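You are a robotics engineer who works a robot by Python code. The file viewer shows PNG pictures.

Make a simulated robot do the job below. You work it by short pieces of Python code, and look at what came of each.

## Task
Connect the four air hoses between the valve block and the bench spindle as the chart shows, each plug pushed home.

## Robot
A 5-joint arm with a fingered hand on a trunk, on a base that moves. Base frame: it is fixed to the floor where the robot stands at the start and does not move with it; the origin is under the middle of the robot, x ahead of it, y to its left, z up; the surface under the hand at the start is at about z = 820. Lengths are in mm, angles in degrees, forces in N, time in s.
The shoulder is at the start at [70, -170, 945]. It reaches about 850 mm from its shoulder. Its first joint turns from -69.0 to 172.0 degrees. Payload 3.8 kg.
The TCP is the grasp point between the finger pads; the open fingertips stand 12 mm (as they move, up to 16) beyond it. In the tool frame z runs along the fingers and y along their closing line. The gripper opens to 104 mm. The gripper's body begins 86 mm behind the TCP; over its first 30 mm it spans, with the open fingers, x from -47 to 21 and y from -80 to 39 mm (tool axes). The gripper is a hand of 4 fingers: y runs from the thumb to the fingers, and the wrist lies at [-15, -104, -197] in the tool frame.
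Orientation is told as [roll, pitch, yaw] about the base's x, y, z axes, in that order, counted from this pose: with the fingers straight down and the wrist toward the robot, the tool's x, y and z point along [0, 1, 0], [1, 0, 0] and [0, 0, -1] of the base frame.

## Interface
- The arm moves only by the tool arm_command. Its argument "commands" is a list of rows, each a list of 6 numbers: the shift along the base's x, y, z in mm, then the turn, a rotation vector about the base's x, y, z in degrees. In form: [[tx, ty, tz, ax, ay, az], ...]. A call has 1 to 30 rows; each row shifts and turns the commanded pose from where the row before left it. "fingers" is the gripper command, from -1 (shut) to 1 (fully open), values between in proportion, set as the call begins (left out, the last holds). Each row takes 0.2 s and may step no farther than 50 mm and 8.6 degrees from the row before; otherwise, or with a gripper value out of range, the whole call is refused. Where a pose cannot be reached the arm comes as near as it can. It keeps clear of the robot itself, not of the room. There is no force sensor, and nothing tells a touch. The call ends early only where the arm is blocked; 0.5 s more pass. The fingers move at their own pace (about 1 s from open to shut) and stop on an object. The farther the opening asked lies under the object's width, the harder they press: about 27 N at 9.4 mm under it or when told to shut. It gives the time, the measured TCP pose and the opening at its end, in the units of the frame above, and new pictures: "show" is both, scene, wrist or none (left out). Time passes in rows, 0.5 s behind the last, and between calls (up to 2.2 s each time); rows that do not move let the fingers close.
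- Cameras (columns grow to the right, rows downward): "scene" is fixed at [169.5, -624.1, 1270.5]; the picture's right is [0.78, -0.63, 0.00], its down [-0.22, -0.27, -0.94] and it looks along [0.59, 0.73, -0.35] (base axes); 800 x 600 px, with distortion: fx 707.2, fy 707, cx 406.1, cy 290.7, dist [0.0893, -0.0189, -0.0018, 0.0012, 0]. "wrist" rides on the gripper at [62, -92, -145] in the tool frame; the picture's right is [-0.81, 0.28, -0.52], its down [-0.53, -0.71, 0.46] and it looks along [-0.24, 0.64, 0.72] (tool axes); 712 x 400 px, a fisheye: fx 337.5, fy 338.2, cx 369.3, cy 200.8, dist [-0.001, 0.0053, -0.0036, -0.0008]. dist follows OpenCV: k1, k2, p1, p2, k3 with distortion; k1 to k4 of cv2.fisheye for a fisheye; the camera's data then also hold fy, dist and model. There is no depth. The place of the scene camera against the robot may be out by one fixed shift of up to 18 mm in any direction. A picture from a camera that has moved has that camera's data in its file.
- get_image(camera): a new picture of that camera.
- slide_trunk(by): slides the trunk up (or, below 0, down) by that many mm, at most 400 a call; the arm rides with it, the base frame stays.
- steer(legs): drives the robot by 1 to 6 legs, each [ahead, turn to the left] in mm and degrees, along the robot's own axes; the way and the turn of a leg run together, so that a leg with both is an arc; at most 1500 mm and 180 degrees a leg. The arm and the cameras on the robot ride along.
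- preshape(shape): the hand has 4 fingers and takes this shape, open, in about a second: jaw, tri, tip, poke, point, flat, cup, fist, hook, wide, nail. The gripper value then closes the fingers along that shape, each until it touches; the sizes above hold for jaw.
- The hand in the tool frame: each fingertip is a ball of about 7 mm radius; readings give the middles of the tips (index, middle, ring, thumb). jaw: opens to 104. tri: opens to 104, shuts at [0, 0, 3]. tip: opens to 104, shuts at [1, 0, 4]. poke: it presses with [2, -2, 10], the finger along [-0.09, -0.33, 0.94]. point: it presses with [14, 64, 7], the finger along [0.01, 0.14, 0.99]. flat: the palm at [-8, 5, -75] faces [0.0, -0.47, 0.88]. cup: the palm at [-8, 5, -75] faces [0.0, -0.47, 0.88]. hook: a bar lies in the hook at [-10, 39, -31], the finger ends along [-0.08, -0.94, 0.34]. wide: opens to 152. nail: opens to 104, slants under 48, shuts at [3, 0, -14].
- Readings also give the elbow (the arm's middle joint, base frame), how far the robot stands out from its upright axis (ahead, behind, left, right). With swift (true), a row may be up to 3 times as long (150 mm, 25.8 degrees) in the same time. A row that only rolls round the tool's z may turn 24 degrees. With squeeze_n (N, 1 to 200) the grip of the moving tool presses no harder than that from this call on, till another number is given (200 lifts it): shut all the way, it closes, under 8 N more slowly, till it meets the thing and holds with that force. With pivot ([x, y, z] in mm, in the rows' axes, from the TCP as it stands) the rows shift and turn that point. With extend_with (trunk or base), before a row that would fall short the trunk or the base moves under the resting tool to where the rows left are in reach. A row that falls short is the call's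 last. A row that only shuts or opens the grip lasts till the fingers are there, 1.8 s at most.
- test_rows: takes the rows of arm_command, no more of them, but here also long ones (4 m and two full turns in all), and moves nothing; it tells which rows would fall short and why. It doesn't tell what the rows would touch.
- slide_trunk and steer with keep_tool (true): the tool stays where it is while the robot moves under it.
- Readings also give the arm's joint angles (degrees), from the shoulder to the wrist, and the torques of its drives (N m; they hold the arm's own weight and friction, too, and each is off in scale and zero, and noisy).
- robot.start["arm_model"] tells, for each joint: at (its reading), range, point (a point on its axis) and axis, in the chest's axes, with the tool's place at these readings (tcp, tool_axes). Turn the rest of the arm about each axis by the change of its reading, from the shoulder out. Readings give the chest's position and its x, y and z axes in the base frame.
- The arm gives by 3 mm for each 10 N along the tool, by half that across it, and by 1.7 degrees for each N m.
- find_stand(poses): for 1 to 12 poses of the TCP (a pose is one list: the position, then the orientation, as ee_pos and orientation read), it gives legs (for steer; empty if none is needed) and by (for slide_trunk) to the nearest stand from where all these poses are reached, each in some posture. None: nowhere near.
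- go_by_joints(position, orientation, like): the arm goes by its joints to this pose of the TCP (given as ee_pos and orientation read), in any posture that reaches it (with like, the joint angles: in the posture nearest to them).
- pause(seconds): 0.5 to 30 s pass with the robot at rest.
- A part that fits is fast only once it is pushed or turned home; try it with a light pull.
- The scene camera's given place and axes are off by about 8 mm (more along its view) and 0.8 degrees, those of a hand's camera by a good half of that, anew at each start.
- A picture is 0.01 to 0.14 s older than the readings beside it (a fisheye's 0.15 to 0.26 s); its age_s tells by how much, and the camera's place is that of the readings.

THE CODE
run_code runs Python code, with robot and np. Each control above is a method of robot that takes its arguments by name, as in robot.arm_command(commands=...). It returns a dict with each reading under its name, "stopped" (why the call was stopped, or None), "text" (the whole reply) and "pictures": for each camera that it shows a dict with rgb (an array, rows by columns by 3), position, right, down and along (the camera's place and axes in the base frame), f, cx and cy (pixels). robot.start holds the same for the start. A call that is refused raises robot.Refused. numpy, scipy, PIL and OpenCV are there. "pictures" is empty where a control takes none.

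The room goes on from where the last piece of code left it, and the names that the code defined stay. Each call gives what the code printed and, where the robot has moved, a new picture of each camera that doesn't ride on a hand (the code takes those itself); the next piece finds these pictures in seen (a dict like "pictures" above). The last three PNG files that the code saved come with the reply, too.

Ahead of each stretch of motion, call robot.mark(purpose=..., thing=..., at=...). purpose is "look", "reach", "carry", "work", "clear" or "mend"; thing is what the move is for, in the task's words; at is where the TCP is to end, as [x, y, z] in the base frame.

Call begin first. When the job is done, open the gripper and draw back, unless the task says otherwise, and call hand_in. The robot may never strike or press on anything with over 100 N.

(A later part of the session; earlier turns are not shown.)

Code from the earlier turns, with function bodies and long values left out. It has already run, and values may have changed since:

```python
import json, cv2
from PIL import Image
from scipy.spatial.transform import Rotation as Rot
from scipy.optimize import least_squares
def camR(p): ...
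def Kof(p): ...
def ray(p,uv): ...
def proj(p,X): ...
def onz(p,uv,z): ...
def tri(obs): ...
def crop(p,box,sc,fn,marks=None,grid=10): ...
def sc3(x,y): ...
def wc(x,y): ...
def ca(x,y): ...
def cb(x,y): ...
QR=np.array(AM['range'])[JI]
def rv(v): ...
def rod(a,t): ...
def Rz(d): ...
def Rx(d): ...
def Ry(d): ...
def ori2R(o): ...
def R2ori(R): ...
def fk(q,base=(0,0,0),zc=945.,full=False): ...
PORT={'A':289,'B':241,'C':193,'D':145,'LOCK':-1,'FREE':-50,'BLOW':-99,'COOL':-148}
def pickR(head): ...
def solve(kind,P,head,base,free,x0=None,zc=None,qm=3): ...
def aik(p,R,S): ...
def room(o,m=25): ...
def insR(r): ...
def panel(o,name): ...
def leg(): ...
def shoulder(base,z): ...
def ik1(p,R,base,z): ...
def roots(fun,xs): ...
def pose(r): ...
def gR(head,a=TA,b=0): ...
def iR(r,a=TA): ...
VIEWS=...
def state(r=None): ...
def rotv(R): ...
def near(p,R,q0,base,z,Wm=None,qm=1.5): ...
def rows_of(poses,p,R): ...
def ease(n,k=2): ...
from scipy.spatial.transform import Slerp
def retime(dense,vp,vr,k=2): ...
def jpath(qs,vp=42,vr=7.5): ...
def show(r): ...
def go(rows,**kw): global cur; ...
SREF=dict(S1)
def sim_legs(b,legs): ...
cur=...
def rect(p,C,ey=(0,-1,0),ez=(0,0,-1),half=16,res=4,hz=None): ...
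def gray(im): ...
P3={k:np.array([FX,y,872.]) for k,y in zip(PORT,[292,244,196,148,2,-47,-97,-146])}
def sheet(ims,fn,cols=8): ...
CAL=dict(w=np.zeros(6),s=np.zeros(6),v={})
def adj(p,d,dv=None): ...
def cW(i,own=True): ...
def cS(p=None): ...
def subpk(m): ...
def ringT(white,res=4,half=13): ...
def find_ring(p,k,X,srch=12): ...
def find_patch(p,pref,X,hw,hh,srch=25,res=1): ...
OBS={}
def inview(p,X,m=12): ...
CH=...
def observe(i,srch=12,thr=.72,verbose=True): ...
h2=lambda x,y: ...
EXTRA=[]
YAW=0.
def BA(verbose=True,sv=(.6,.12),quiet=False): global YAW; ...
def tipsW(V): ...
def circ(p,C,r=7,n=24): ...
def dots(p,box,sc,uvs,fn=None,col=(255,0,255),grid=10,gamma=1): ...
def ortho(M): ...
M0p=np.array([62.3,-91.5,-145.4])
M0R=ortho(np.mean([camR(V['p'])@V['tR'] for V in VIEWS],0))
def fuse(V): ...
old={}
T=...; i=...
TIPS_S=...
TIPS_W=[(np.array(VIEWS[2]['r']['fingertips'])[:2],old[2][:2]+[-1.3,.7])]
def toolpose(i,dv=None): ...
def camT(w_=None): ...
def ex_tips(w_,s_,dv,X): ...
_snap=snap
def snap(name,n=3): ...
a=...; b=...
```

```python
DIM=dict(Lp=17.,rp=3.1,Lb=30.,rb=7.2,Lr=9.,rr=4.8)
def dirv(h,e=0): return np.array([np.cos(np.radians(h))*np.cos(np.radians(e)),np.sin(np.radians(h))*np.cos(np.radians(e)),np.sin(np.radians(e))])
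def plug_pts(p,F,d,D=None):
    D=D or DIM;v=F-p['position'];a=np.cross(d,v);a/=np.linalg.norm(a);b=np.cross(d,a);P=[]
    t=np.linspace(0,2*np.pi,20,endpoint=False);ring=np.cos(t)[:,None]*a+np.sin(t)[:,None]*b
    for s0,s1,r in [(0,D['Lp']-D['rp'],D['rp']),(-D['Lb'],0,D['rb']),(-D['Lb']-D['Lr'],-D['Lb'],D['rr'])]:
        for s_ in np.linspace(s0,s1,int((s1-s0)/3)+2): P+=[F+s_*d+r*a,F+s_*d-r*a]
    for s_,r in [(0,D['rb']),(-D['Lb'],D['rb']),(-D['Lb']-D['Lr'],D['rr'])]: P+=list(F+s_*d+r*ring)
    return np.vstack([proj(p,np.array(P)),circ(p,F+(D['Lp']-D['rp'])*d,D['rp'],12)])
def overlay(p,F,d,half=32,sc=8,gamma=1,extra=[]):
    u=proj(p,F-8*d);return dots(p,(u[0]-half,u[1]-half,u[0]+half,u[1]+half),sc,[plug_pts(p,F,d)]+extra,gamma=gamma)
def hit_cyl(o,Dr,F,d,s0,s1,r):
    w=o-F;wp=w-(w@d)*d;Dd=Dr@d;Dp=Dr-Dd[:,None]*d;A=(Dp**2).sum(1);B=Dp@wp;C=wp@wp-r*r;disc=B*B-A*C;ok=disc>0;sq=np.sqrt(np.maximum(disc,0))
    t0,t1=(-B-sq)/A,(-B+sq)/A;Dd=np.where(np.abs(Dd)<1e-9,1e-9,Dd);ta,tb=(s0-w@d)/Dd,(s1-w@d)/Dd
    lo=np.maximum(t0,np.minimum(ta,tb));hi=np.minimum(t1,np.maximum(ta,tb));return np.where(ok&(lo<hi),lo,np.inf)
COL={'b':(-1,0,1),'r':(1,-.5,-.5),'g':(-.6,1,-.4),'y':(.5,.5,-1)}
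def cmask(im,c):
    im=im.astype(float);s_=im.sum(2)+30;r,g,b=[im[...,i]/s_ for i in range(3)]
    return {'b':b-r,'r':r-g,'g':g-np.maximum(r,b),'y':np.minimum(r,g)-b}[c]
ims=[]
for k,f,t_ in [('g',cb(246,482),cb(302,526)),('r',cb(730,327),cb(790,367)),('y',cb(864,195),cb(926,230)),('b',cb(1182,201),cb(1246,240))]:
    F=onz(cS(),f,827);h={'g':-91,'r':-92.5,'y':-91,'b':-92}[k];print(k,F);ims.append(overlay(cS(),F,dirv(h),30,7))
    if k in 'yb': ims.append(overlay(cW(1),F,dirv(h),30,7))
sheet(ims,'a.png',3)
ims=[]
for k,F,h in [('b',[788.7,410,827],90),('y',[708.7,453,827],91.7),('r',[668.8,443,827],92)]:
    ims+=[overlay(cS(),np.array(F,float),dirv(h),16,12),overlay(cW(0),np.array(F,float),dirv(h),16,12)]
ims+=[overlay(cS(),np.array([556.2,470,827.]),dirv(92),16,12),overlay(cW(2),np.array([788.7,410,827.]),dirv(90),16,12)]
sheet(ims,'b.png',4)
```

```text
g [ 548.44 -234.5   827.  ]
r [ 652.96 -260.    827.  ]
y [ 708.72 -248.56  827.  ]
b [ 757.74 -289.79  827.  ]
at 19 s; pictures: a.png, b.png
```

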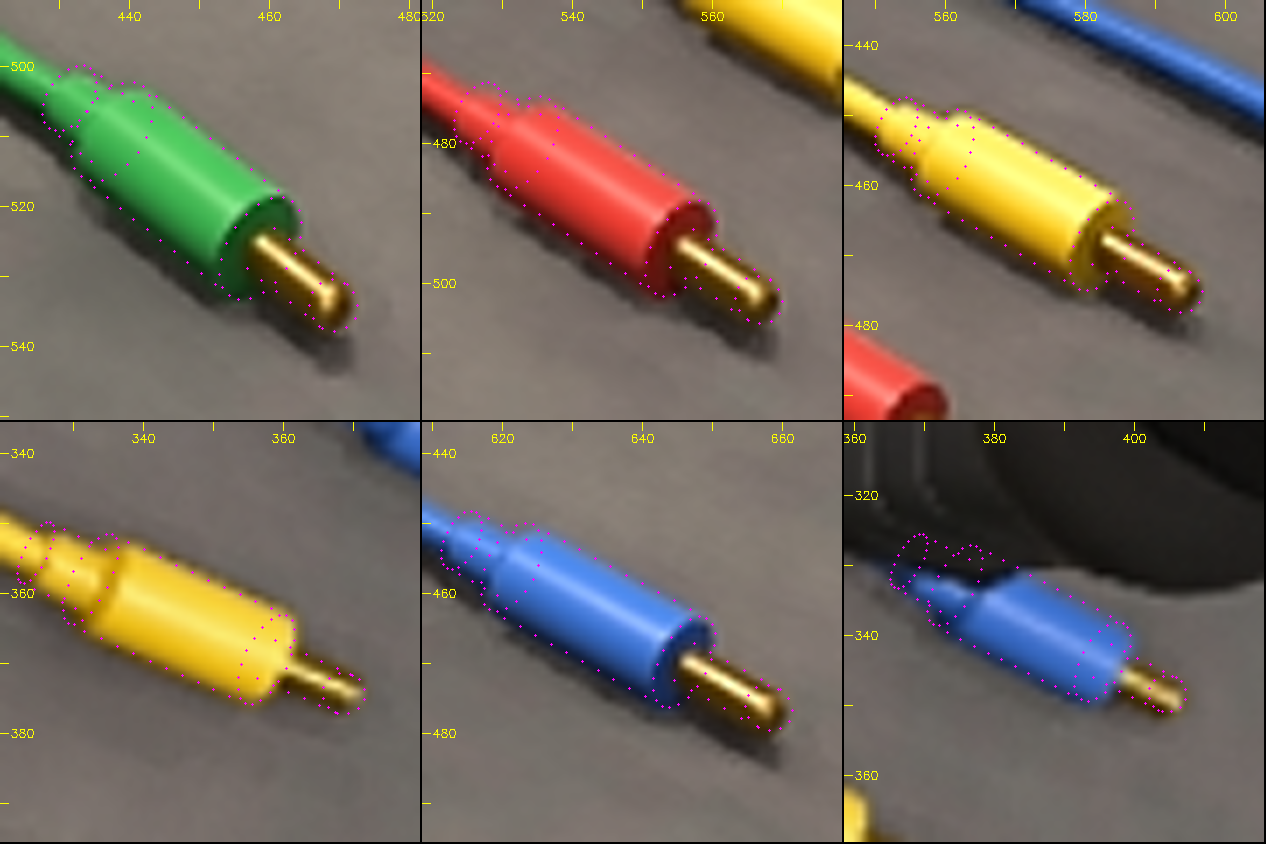

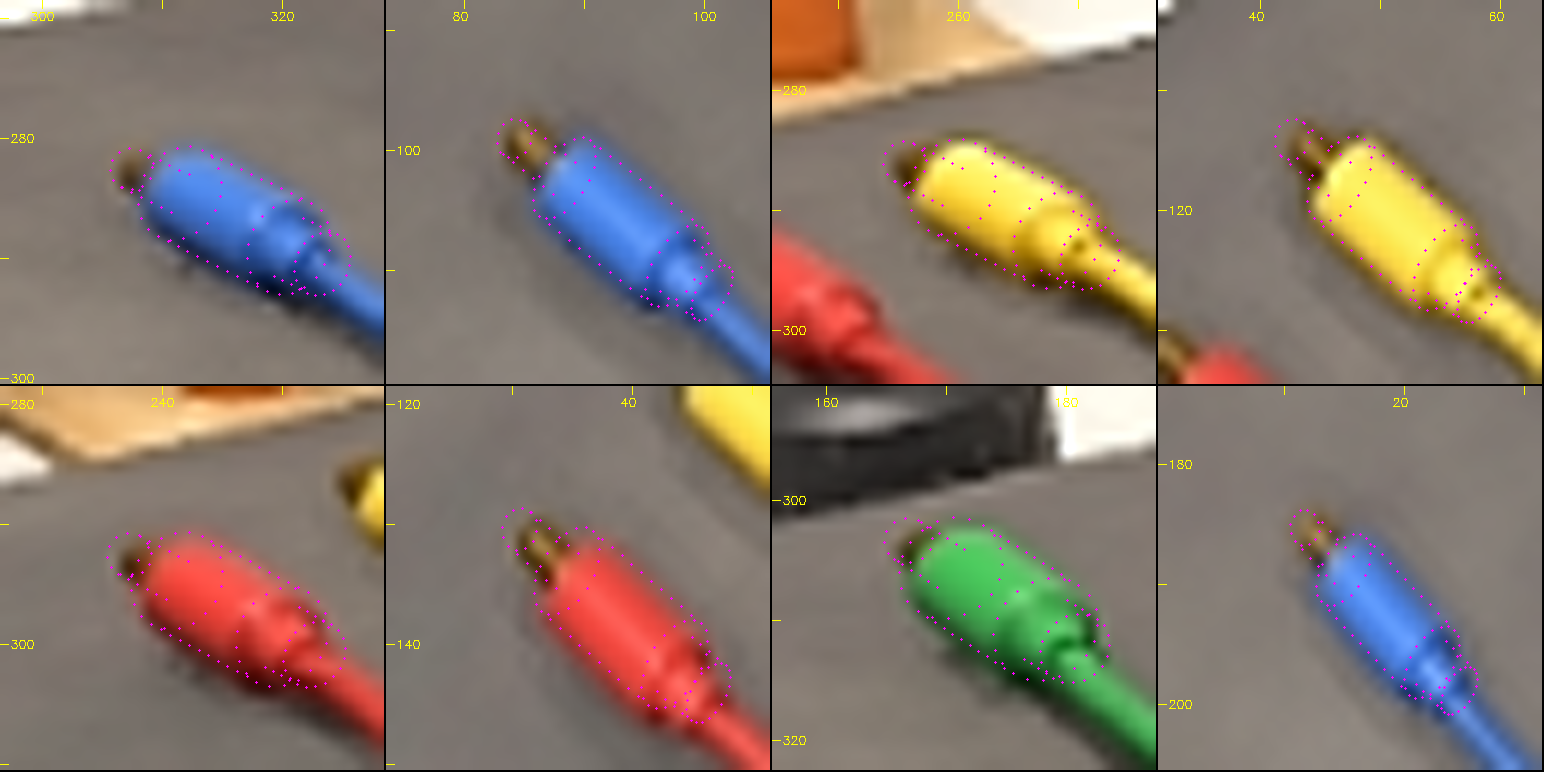

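```python
DIM=dict(Lp=16.5,rp=3.,Lb=28.,rb=7.,Lr=10.,rr=4.5);TA=5;GT=np.array([.4,-.3,3.8]);TZ=820.
def plan(wps,vp=40,vr=7.5,k=2,blend=.45,Wm=None,start=None,verbose=True):
    """wps: list of (p,R) for the TCP; corners are rounded; orientation is projected on what the 5 joints can do"""
    p,R,q,base,z=start or state()
    # make the model agree with the present reading
    pf,Rf=fk(q,base,z);base=(base[0]+(p-pf)[0],base[1]+(p-pf)[1],base[2]);z=z+(p-pf)[2]
    P=[p]+[np.array(w_[0],float) for w_ in wps];Rs=[Rf]+[w_[1] for w_ in wps];n=len(P)
    sl=Slerp(np.arange(n),Rot.from_matrix(np.array(Rs)));pts=[]
    lin=lambda a,b,t:a+(b-a)*t
    X=[np.r_[P[i],i] for i in range(n)];a=X[0]
    for i in range(1,n-1):
        l0=np.linalg.norm(P[i]-P[i-1])+1e-6;l1=np.linalg.norm(P[i+1]-P[i])+1e-6;d=blend*min(l0,l1)
        b=lin(X[i],X[i-1],d/l0);c=lin(X[i],X[i+1],d/l1)
        pts+=[lin(a,b,t) for t in np.linspace(0,1,10)[:-1]]+[lin(lin(b,X[i],t),lin(X[i],c,t),t) for t in np.linspace(0,1,7)[:-1]];a=c
    pts+=[lin(a,X[-1],t) for t in np.linspace(0,1,14)]
    dense=[];qs=[];er=[];qq=q
    for x in pts:
        Rd=sl(np.clip(x[3],0,n-1)).as_matrix();qq,pp,RR=near(x[:3],Rd,qq,base,z,Wm);dense.append((pp,RR));qs.append(qq);er.append([np.linalg.norm(pp-x[:3]),np.linalg.norm(rotv(RR@Rd.T))])
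    qs=np.array(qs);er=np.array(er);rows=rows_of(retime(dense,vp,vr,k),p,dense[0][1])
    if verbose: print('rows',len(rows),'max err',er.max(0),'end err',er[-1],'q end',qs[-1],'qmin',qs.min(0),'qmax',qs.max(0))
    plan.last=dict(dense=dense,qs=qs,base=base,z=z)
    return rows
def test(rows): print(robot.test_rows(commands=np.round(rows,3).tolist())['text'])
def pick_pose(F,h,up=0.,back=17.6,st=None,q0=None,a=None,wts=(1,1,.6)):
    """TCP pose that grips the plug; the missing freedom goes into the least harmful turn"""
    p,R,q,base,z=st or state();Rd=gR(h,TA if a is None else a);Gw=np.array(F,float)-back*dirv(h);Gw[2]=TZ+7.+up
    Wm=np.diag(wts)@pickR(h).T;RR=Rd;qq=q if q0 is None else np.array(q0,float)
    for _ in range(2): qq,pp,RR=near(Gw-RR@GT,Rd,qq,base,z,Wm)
    print('pick pose',pp,'pos err',np.linalg.norm(pp+RR@GT-Gw).round(2),'rot err in plug axes',pickR(h).T@rotv(RR@Rd.T),'q',qq)
    return pp,RR
pp,RR=pick_pose([788.5,408,827],90,0,q0=[40,5,50,-60,0]);pu,Ru=pick_pose([788.5,408,827],90,55,q0=[40,5,50,-60,0])
rows=plan([(pu,Ru)],vp=48);test(rows)
```

```text
pick pose [788.76 389.75 830.77] pos err 0.01 rot err in plug axes [-0.11 -1.26  2.42] q [ 30.84   1.21  66.14 -59.71   7.91]
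pick pose [788.76 389.75 885.77] pos err 0.01 rot err in plug axes [-0.11 -1.31  2.49] q [ 31.98   1.29  75.31 -70.02   7.92]
rows 12 max err [0.   0.13] end err [0.   0.02] q end [ 32.09   1.27  75.03 -69.85   7.91] qmin [  32.09    0.     75.03 -108.1    -0.1 ] qmax [ 80.1    1.27  90.24 -69.85   7.91]
every row is in reach
fingertips at the last pose, as now bent (base frame): [[815.0, 399.0, 883.0], [814.0, 382.0, 882.0], [781.0, 363.0, 940.0], [763.0, 392.0, 884.0]]
at 19 s; pictures: scene
```

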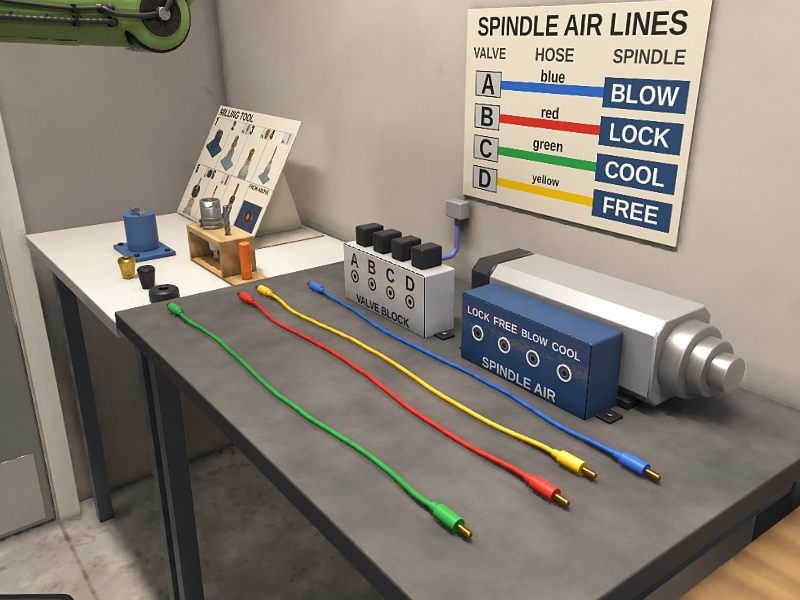

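```python
pu,Ru=pick_pose([788.5,408,827],90,55,q0=[40,5,50,-60,0],a=2.5)
rows=plan([(pu,Ru)],vp=48);go(rows)
V=snap('pre_bL');i=len(VIEWS)-1;observe(i,6)
dots(cW(i),(0,0,712,400),2,[plug_pts(cW(i),np.array([788.5,408,827]),dirv(90))],'a.png',grid=20)
sheet([overlay(cW(i),np.array([788.5,408,827]),dirv(90),45,8),dots(cS(V['s']),(270,140,390,310),4,[circ(cS(),t) for t in tipsW(V)])],'b.png',2)
```

```text
pick pose [788.79 389.85 885.78] pos err 0.0 rot err in plug axes [-0.02 -0.22  0.42] q [ 32.29   1.15  74.96 -70.2    5.4 ]
rows 12 max err [0.   0.09] end err [0.   0.02] q end [ 32.39   1.13  74.68 -70.02   5.4 ] qmin [  32.39    0.     74.68 -108.1    -0.1 ] qmax [ 80.1    1.13  90.05 -70.02   5.4 ]
t 21.7 stop None p [789.9, 390.5, 886.6] o [2.3, 0.0, -0.4] w 35.7 
 tips [[9.0, 24.6, 3.9], [-8.0, 24.7, 4.0], [-25.4, -6.7, -55.2], [0.3, -25.8, 3.6]] 
 q [ 32.5   1.1  74.7 -70.2   5.4] tau [13.39  0.46  6.3   0.45 -0.07] chest [115.9, 502.0, 1297.4] base [115.1, 505.8, 4.6]
4 ['A:0.73', 'B:0.90', 'cC:0.93', 'cD:0.94']
at 22 s; pictures: scene, a.png, b.png
```

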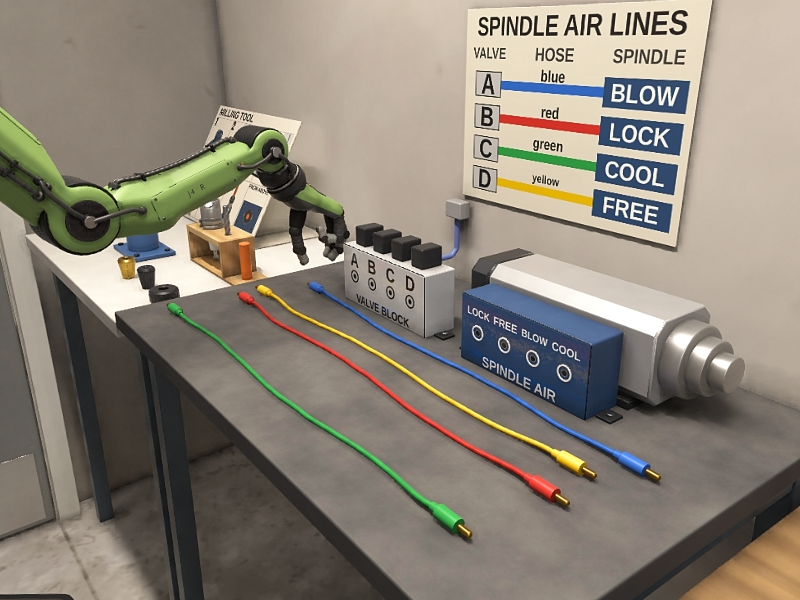

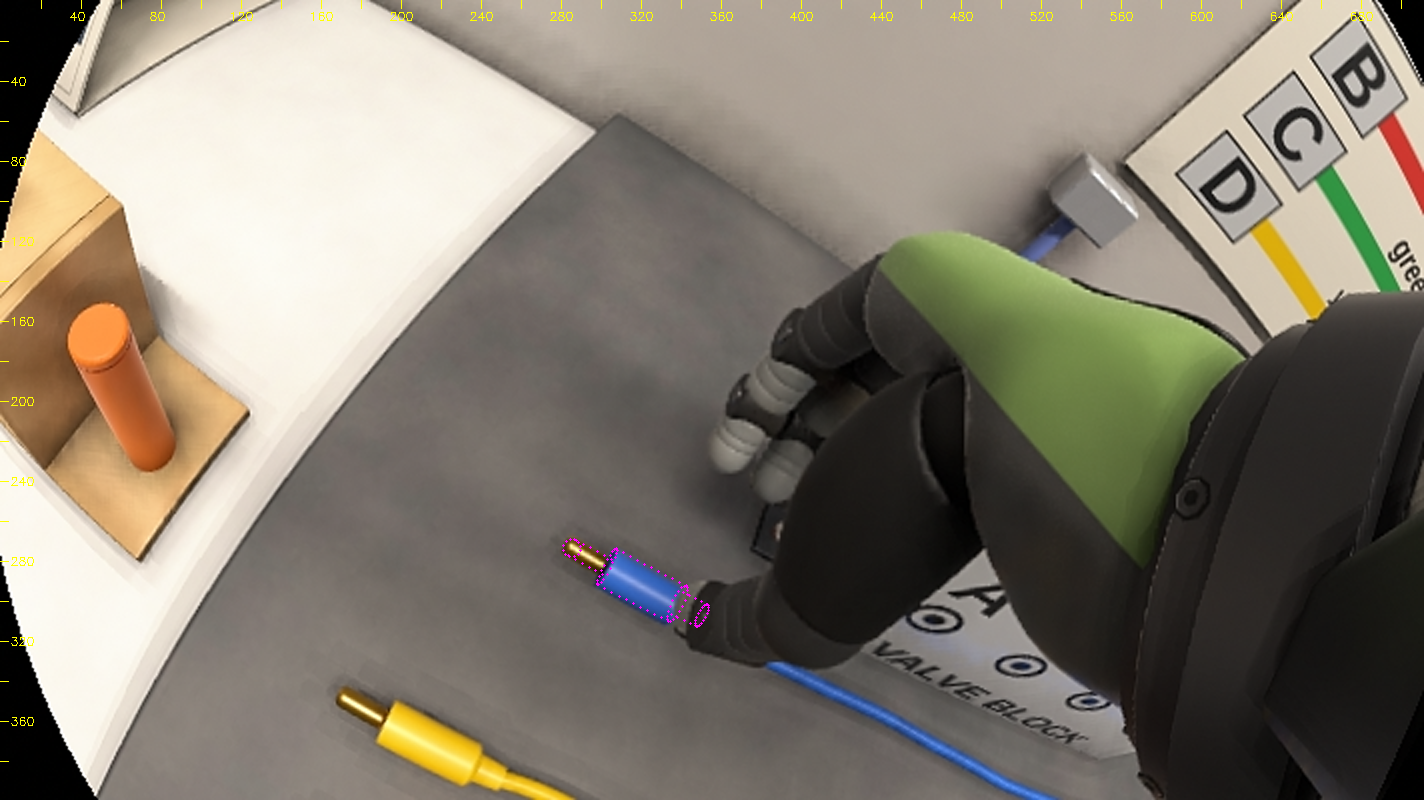

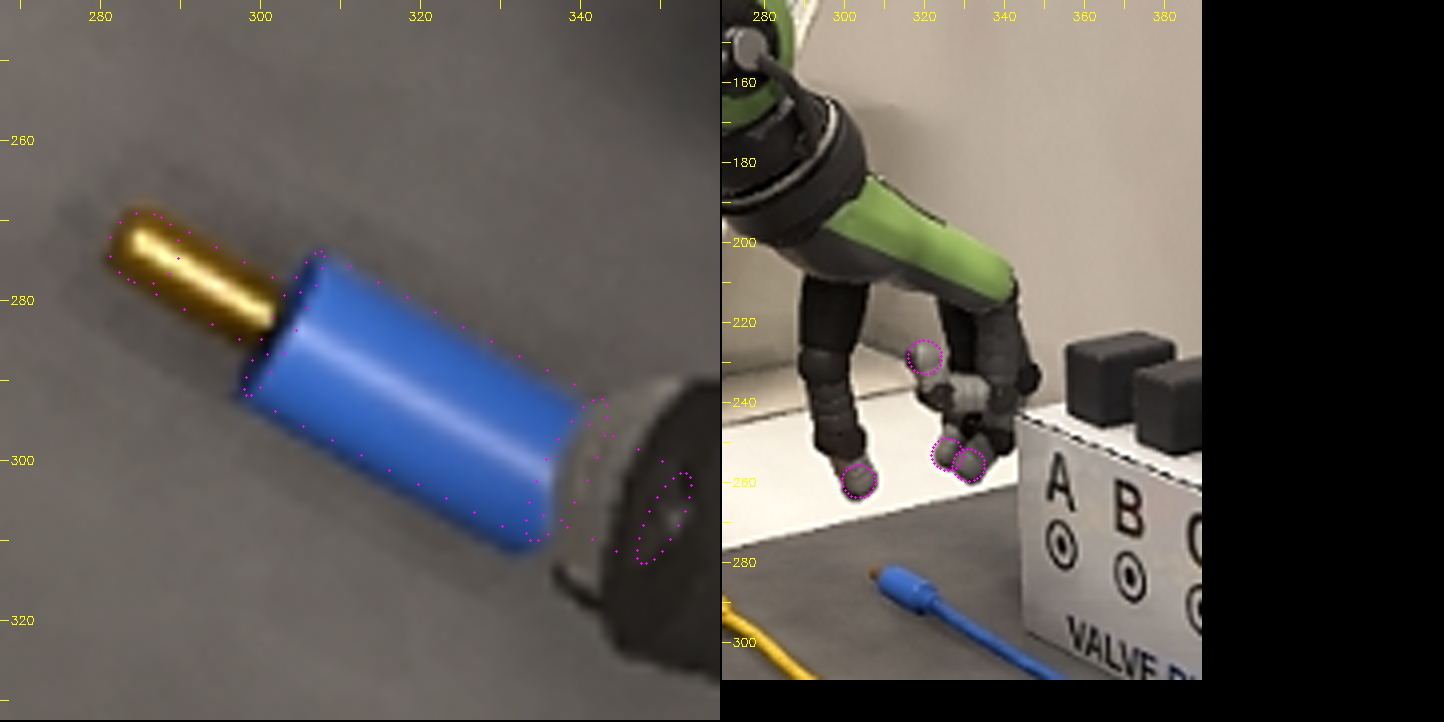

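```python
from scipy.ndimage import map_coordinates
def feat(im):
    im=im.astype(float);s_=im.sum(2)+40
    return np.dstack([(im[...,0]-im[...,2])/s_,(im[...,1]-.5*(im[...,0]+im[...,2]))/s_,.12*np.log(s_)])
def sil(p,F,d,sb,D=None,tip=True):
    """silhouette points, and points 0.5 mm outward of them"""
    D=D or DIM;v=F-p['position'];a=np.cross(d,v);a/=np.linalg.norm(a);P=[];N=[]
    for sg in (1,-1):
        for s_ in np.linspace(3,D['Lp']-D['rp'],7): P.append(F+s_*d+sg*D['rp']*a);N.append(sg*a)
        for s_ in np.linspace(-sb,-1.5,9): P.append(F+s_*d+sg*D['rb']*a);N.append(sg*a)
    C=F+(D['Lp']-D['rp'])*d;vv=C-p['position'];vv/=np.linalg.norm(vv);f=d-(d@vv)*vv;f/=np.linalg.norm(f)
    for t in np.radians([-50,-25,0,25,50]): n=np.cos(t)*f+np.sin(t)*a;P.append(C+D['rp']*n);N.append(n)
    b=np.cross(d,a);b*=np.sign(b@f) if abs(b@f)>1e-6 else 1
    for c in (-.85,-.7,.7,.85): P.append(F+D['rb']*(c*a+np.sqrt(1-c*c)*b));N.append(f)
    return np.array(P),np.array(N)
def edges(p,P,N,w=3.,ft=None):
    ft=feat(p['rgb']) if ft is None else ft;u=proj(p,P);n=proj(p,P+.5*N)-u;n/=np.linalg.norm(n,axis=1)[:,None];t=np.arange(-w-.5,w+.51,.25)
    S_=u[:,None]+t[None,:,None]*n[:,None];val=np.stack([map_coordinates(ft[...,c],[S_[...,1],S_[...,0]],order=3,mode='nearest') for c in range(3)],-1)
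    g=np.linalg.norm(val[:,4:]-val[:,:-4],axis=2);tt=t[2:-2];gw=g*np.exp(-.5*(tt/(w*1.2))**2);j=gw.argmax(1)
    off=np.array([(lambda m:(tt[m]*g[i,m]**2).sum()/(g[i,m]**2).sum())(np.abs(tt-tt[j[i]])<=1.) for i in range(len(P))])
    return u+off[:,None]*n,n,g.max(1)
def fit_plug(cams,make,x0,sig,sb=20,ws=(4,2.5,1.5),verbose=True):
    """make(x)->(F,d); cams: list of (camera, weight)"""
    x=np.array(x0,float);fts=[feat(p['rgb']) for p,_ in cams]
    for w_ in ws:
        E=[edges(p,*sil(p,*make(x),sb),w_,ft) for (p,_),ft in zip(cams,fts)]
        def res(y):
            out=[(y-x0)/sig]
            for (p,wt),(u,n,g) in zip(cams,E):
                out.append(((proj(p,sil(p,*make(y),sb)[0])-u)*n).sum(1)*wt*np.minimum(g/.06,1)/.5)
            return np.concatenate(out)
        o=least_squares(res,x,loss='cauchy',f_scale=1.5);x=o.x
    if verbose: print('fit',x,'rms px',np.sqrt(np.mean(o.fun[len(x):]**2)).round(2)*.5)
    return x
def lying(i,F,h,sb=22,ws=(5,3,1.5)):
    x=fit_plug([(cW(i),1)],lambda y:(np.array([y[0],y[1],TZ+7]),dirv(y[2])),[F[0],F[1],h],np.array([10,10,15.]),sb,ws)
    return np.array([x[0],x[1],TZ+7]),x[2]
BA(sv=(.45,.08),quiet=True)
FB,hB=lying(-1,[788,408],91);FY,hY=lying(-1,[708.5,452],91.5)
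sheet([overlay(cW(-1),FB,dirv(hB),45,7),overlay(cW(-1),FY,dirv(hY),45,7),overlay(cS(),FB,dirv(hB),20,14),overlay(cS(),FY,dirv(hY),20,14)],'a.png',2)
print('tool now',toolpose(-1)[0],'read',pose(cur)[0])
```

```text
0 24 rms 0.21 worst vTR [-0.5  -0.22] [-0.36 -0.08  0.13 -0.07  0.   -0.03]
1 14 rms 0.27 worst vTR [ 0.68 -0.8 ] [-0.18 -0.17  0.23  0.07 -0.01 -0.01]
2 28 rms 0.45 worst vTR [-0.76  2.33] [ 0.33  0.03 -0.45 -0.02 -0.01 -0.04]
3 2 rms 0.06 worst cb [-0.11 -0.05] [ 0.11  0.19 -0.11  0.05 -0.    0.06]
4 4 rms 0.04 worst A [-0.1 -0. ] [ 0.08  0.04  0.17 -0.04 -0.    0.04]
s 34 rms 0.16 worst sTL [-0.6  -0.08] 
w [ 0.37  0.99 -3.89  0.38  0.26  0.18] [0.45 0.56 0.78 0.11 0.07 0.07]
s [ 4.88 10.83  7.48  0.18 -0.43  0.14] [1.35 1.43 1.09 0.1  0.08 0.1 ] yaw -1.2594323342814095 0.11579206975006788
A [806.47 300.19 868.74] [0.71 0.67 0.74]
B [805.39 250.29 868.74] [0.68 0.63 0.74]
C [804.31 200.39 868.74] [0.66 0.62 0.74]
D [803.23 150.48 868.74] [0.66 0.62 0.74]
LOCK [799.5    0.43 869.67] [0.66 0.59 0.63]
FREE [798.41 -49.48 869.67] [0.67 0.57 0.63]
BLOW [797.32 -99.4  869.67] [0.7  0.56 0.63]
COOL [ 796.24 -149.32  869.67] [0.74 0.58 0.64]
fit [788.19 407.89  87.62] rms px 0.255
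fit [708.86 450.3   90.84] rms px 0.595
tool now [790.5  390.04 886.93] read [789.9 390.5 886.6]
at 22 s; pictures: a.png
```

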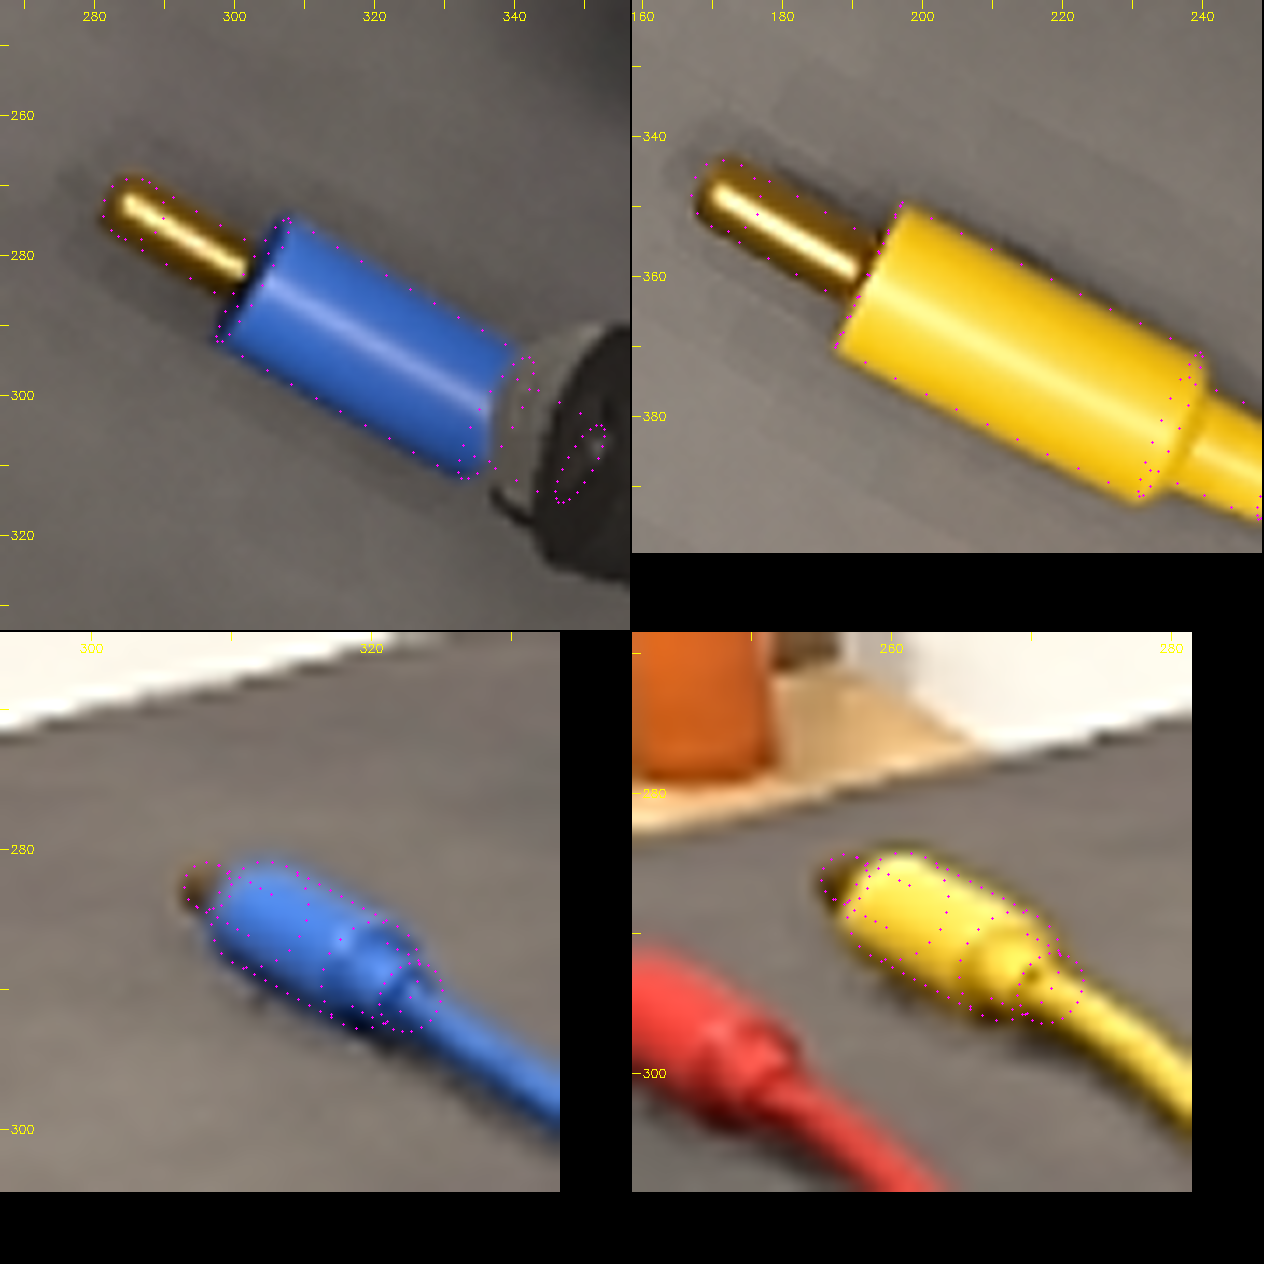

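```python
for F,h in ((FB,hB),(FY,hY)):
    fit_plug([(cW(-1),1),(cS(),1),(cW(0),1)],lambda y:(y[:3],dirv(y[3])),[*F,h],np.array([10,10,10,15.]),22,(2,1.5))
def st_now():
    "present state, with the pose from the last picture's fit if the robot has not moved since"
    p,R,q,b,z=state()
    if VIEWS[-1]['r'] is cur: p,R=toolpose(-1)
    return p,R,q,b,z
pp,RR=pick_pose(FB,hB,-0.6,a=2.2)
rows=plan([(pp,RR)],vp=16,start=st_now());go(rows)
V=snap('at_bL');a=overlay(cW(-1),FB,dirv(hB),60,6)
go([[0]*6],fingers=-1)
V=snap('shut_bL');b=overlay(cW(-1),FB,dirv(hB),60,6)
sheet([a,b],'a.png',2);dots(cS(V['s']),(270,180,390,320),6,[circ(cS(),t) for t in tipsW(V)],'b.png')
print(tipsW(VIEWS[-2]),tipsW(V))
```

```text
fit [788.11 407.99 827.11  87.55] rms px 0.47
fit [708.74 450.29 828.    90.62] rms px 0.73
pick pose [787.76 389.71 830.18] pos err 0.0 rot err in plug axes [ 0.07  0.64 -1.23] q [ 30.91   1.13  66.05 -59.96   6.34]
rows 6 max err [0.   0.04] end err [0.   0.04] q end [ 30.73   1.09  66.21 -59.94   6.34] qmin [ 30.73   1.09  66.21 -70.2    5.4 ] qmax [ 32.5    1.1   74.7  -59.94   6.34]
t 23.1 stop None p [786.3, 390.3, 832.7] o [2.7, -0.1, -1.0] w 35.9 
 tips [[9.0, 24.6, 3.9], [-8.7, 24.5, 2.9], [-25.4, -6.7, -55.2], [0.3, -25.8, 3.6]] 
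 q [ 30.7   1.1  66.4 -59.9   6.1] tau [11.19  1.54  4.82  0.14 -0.17] chest [114.3, 502.2, 1299.2] base [115.1, 505.8, 4.6]
t 23.8 stop None p [785.1, 390.4, 830.6] o [2.7, 0.0, -1.0] w 25.0 
 tips [[9.2, 17.1, 4.2], [-8.9, 17.7, 3.5], [-25.4, -6.7, -55.2], [0.5, -22.0, 4.2]] 
 q [ 30.7   1.1  66.4 -60.1   6.1] tau [12.13  0.61  4.94  0.4  -0.13] chest [113.8, 502.2, 1299.2] base [115.1, 505.8, 4.6]
[[811.62 399.3  827.99]
 [811.2  381.58 828.16]
 [779.55 362.74 885.36]
 [761.07 391.49 827.78]] [[803.13 399.94 827.22]
 [803.42 381.82 827.07]
 [778.71 363.01 884.94]
 [763.89 391.94 826.83]]
at 24 s; pictures: scene, a.png, b.png
```

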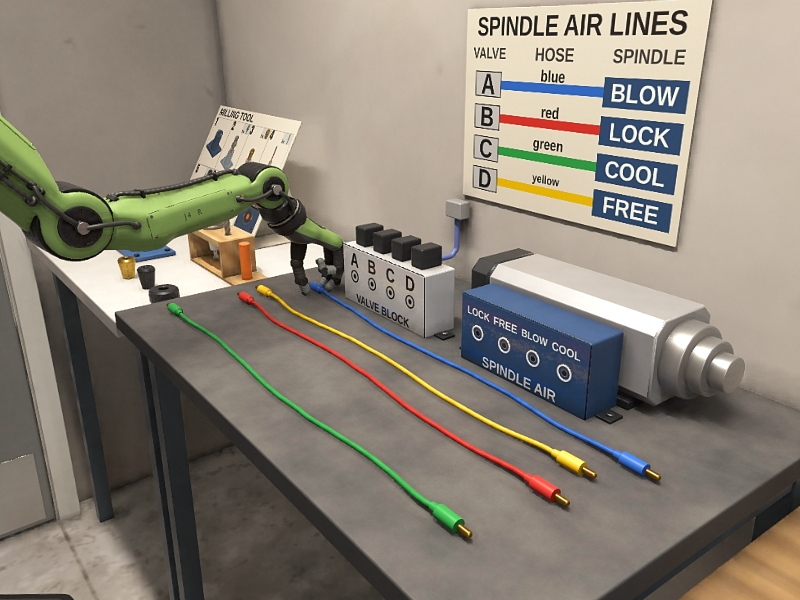

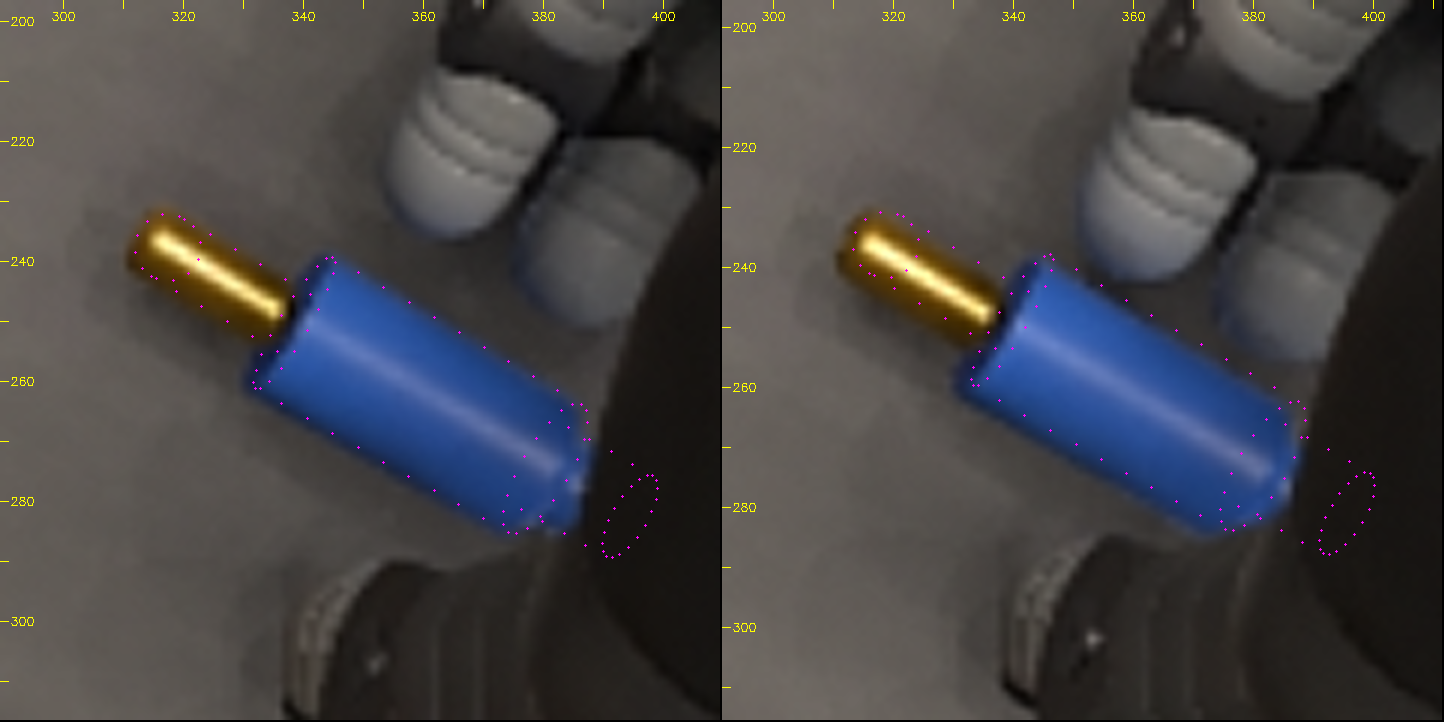

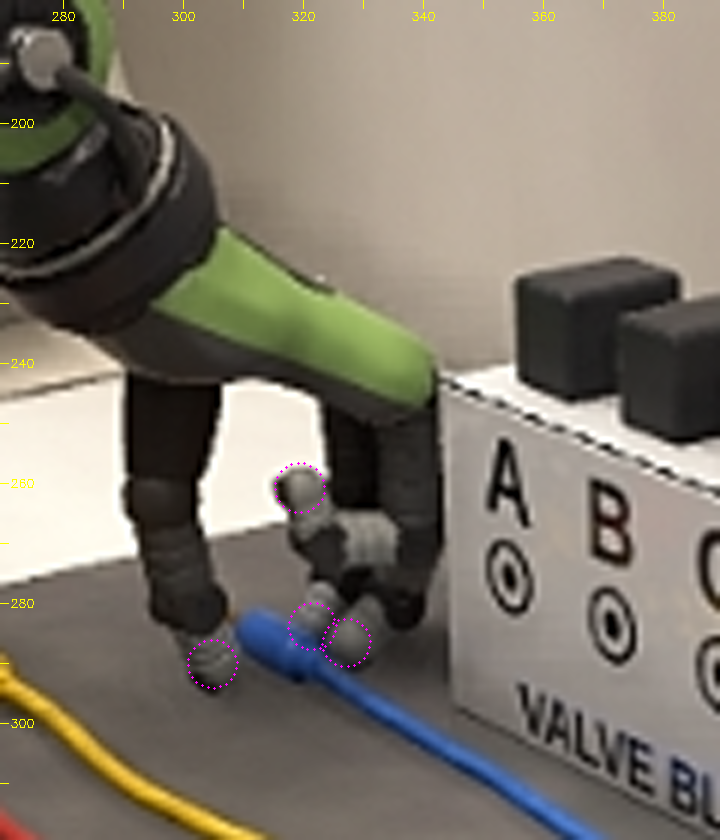

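```python
go([[1.5,0,1.5,0,0,0],[0]*6,[0]*6],fingers=-1)
V=snap('shut2_bL');b=overlay(cW(-1),FB,dirv(hB),60,6)
sheet([b,dots(cS(V['s']),(280,240,360,320),9,[circ(cS(),t) for t in tipsW(V)])],'a.png',2)
print(tipsW(V))
```

```text
t 24.9 stop None p [787.2, 390.4, 831.4] o [2.7, 0.1, -0.8] w 7.7 
 tips [[7.1, 8.9, 3.9], [-5.8, 9.3, 3.4], [-25.1, -7.1, -58.4], [1.1, -13.9, 3.0]] 
 q [ 31.1   1.1  66.  -60.1   6.1] tau [12.44  1.    5.88  0.45 -0.14] chest [114.6, 502.0, 1299.1] base [115.1, 505.8, 4.6]
[[796.34 397.52 827.83]
 [796.54 384.61 827.72]
 [779.86 362.65 888.55]
 [773.45 391.85 828.47]]
at 25 s; pictures: scene, a.png
```

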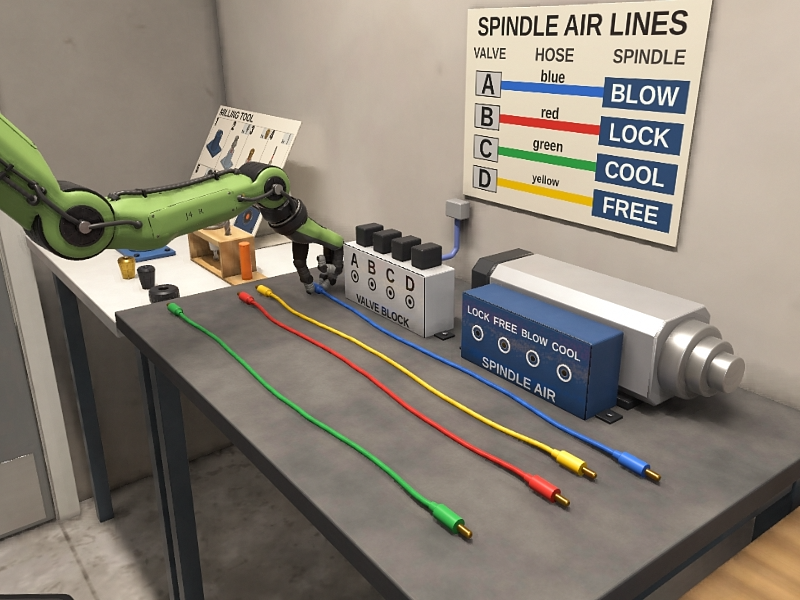

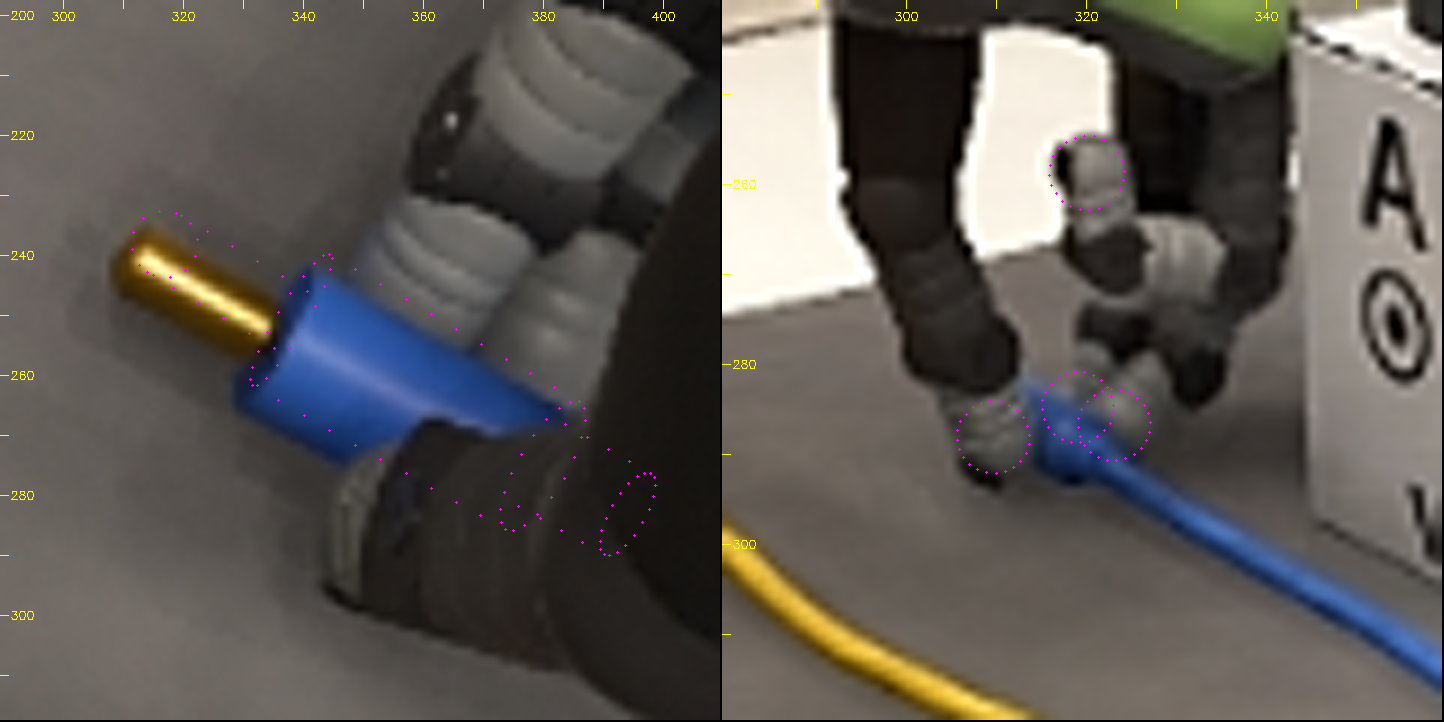

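```python
def inhand(V,x0=None,sb=9,ws=(6,3,1.5),free_y=.7,verbose=True):
    """plug in the tool frame from the wrist picture: face centre and direction; y is tied to the middle between the tips"""
    p=dict(camT(),rgb=V['p']['rgb']);T=np.array(V['r']['fingertips']);ym=((T[0,1]+T[1,1])/2+T[3,1])/2+.3
    mk=lambda y:(np.array([y[0],y[1],y[2]])+y[0]*np.array([0,np.tan(np.radians(y[3])),np.tan(np.radians(y[4]))]),dirv(y[3],y[4]))
    x0=np.array([18,ym,4,0,3.]) if x0 is None else np.array(x0,float);x0[1]=ym
    x=fit_plug([(p,1)],mk,x0,np.array([5,free_y,5,4,4.]),sb,ws,verbose);F,d=mk(x)
    return x,F,d,p
x,F,d,p=inhand(V);print(F,d)
tp,tR=toolpose(-1);print('world',tp+tR@F,tR@d)
T=np.array(cur['fingertips'])
sheet([overlay(p,F,d,50,8,extra=[circ(p,t) for t in T[[0,1,3]]]),overlay(cS(V['s']),tp+tR@F,tR@d,20,20,gamma=.7)],'a.png',2)
x2,F2,d2,p=inhand(V,free_y=5);print(F2,d2)
```

```text
fit [18.59 -2.93  2.39 -3.74 -2.21] rms px 0.265
[18.59 -4.15  1.67] [ 1.   -0.07 -0.04]
world [783.48 409.1  830.62] [-0.05  1.    0.09]
fit [18.84 -3.6   1.3  -3.7  -2.24] rms px 0.265
[18.84 -4.82  0.57] [ 1.   -0.06 -0.04]
at 25 s; pictures: a.png
```

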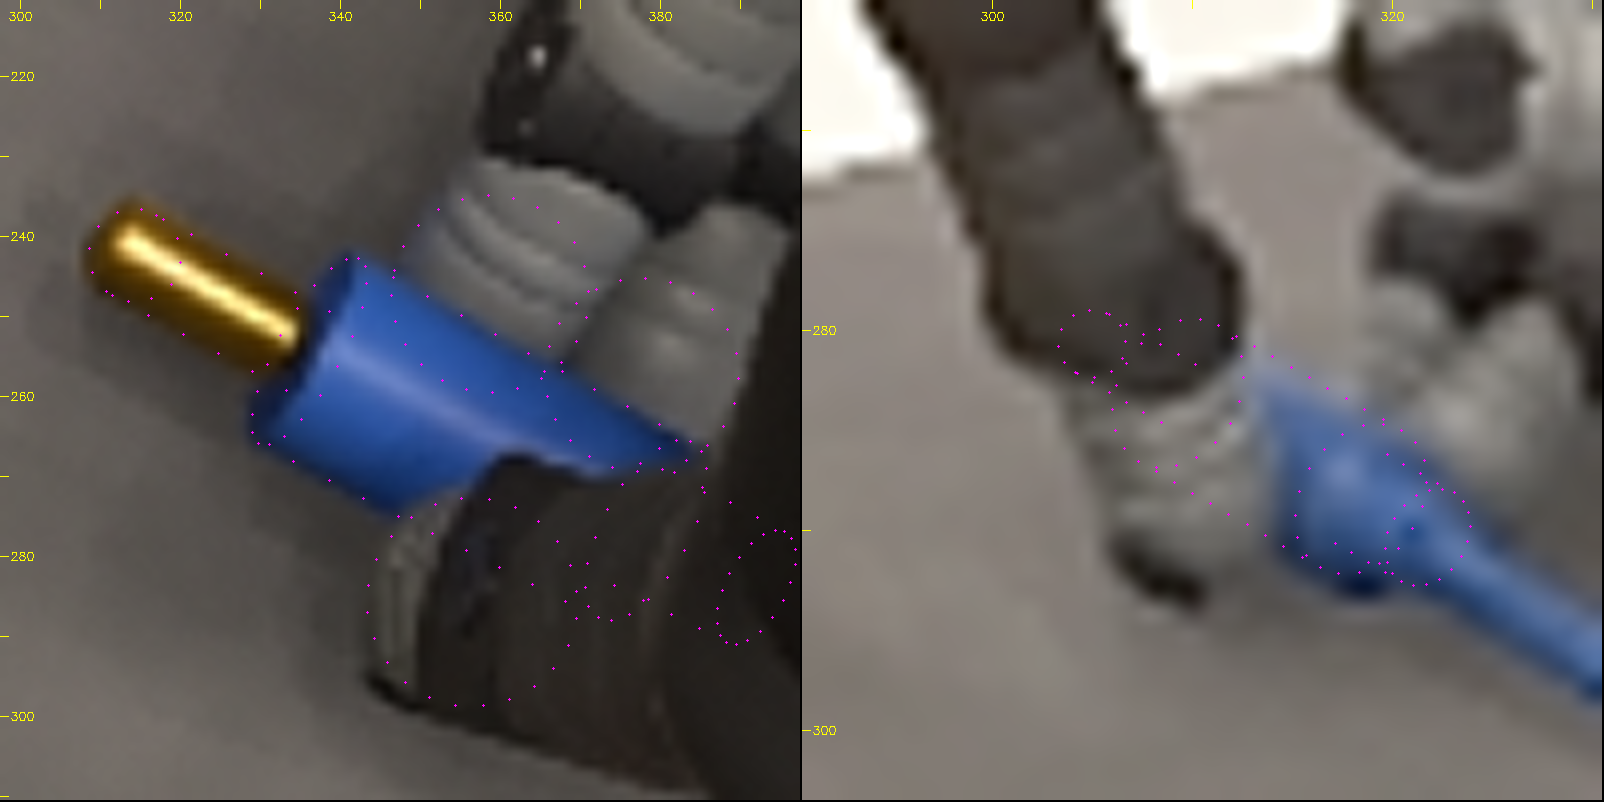

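```python
def nrm(): return Rz(YAW)[:,0]
def ins_pose(k,gap,F,d,st=None,q0=None,off=(0,0,0),verbose=True,n=None):
    """pose with the pin's tip 'gap' mm before the port's face, plug along the port's axis"""
    p,R,q,base,z=st or st_now();pf,Rf=fk(q,base,z);dp=p-pf;n=nrm() if n is None else n
    tgt=P3[k]+np.array(off)-(gap+DIM['Lp'])*n
    def res(qq):
        pp,RR=fk(qq,base,z);return np.r_[pp+dp+RR@F-tgt,np.degrees(RR@d-n)]
    lo,hi=QR[:,0]+1.5,QR[:,1]-1.5;lo[2]=13
    o=least_squares(res,np.clip(q0 if q0 is not None else [45,10,50,-95,85],lo+.01,hi-.01),bounds=(lo,hi));pp,RR=fk(o.x,base,z)
    if verbose: print('ins',k,gap,pp+dp,'err',np.abs(o.fun).max().round(2),'q',o.x,'roll',np.degrees(np.arctan2(RR[1,2],-RR[2,2])).round(1))
    return pp+dp,RR
def mid(Ra,Rb,t): return Slerp([0,1],Rot.from_matrix(np.array([Ra,Rb])))(t).as_matrix()
F0=np.array([18.3,-2.6,4.3]);d0=dirv(-1,2.5)
p3,R3=ins_pose('A',60,F0,d0);ins_pose('A',-16.5,F0,d0)
p0,R0=st_now()[:2]
rows=plan([(p0+[-6,3,42],R0),([722,368,905],mid(R0,R3,.5)),(p3,R3)],vp=26,vr=7.5,start=st_now());test(rows)
for pp,RR in plan.last['dense'][::5]: print(pp,R2ori(RR))
```

```text
ins A 60 [711.4  298.61 870.73] err 0.0 q [  33.41   10.3    74.06 -106.52   92.34] roll 28.4
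ins A -16.5 [787.88 296.84 870.57] err 0.0 q [ 51.61   9.71  39.91 -90.33  90.43] roll 30.9
rows 17 max err [0.03 7.55] end err [0. 0.] q end [  33.41   10.3    74.06 -106.52   92.34] qmin [  28.92    0.96   66.   -106.52    6.07] qmax [ 33.41  10.3   85.81 -60.1   92.34]
every row is in reach
fingertips at the last pose, as now bent (base frame): [[716.0, 293.0, 864.0], [706.0, 294.0, 864.0], [684.0, 278.0, 926.0], [713.0, 313.0, 875.0]]
[787.33 390.39 831.4 ] [ 2.73  0.06 -0.94]
[785.5  391.3  844.23] [ 2.78  0.07 -0.9 ]
[782.77 392.26 860.51] [ 2.83  0.07 -0.84]
[765.53 386.61 881.82] [  8.13   4.14 -10.78]
[756.18 382.61 886.8 ] [ 10.57   7.13 -16.83]
[740.42 375.11 894.73] [ 13.35  12.97 -27.82]
[717.61 339.25 890.82] [ 10.5   25.88 -61.38]
[715.22 323.62 883.09] [  7.38  27.83 -73.28]
[712.83 307.99 875.37] [  3.96  28.57 -85.29]
at 25 s; pictures: scene
```

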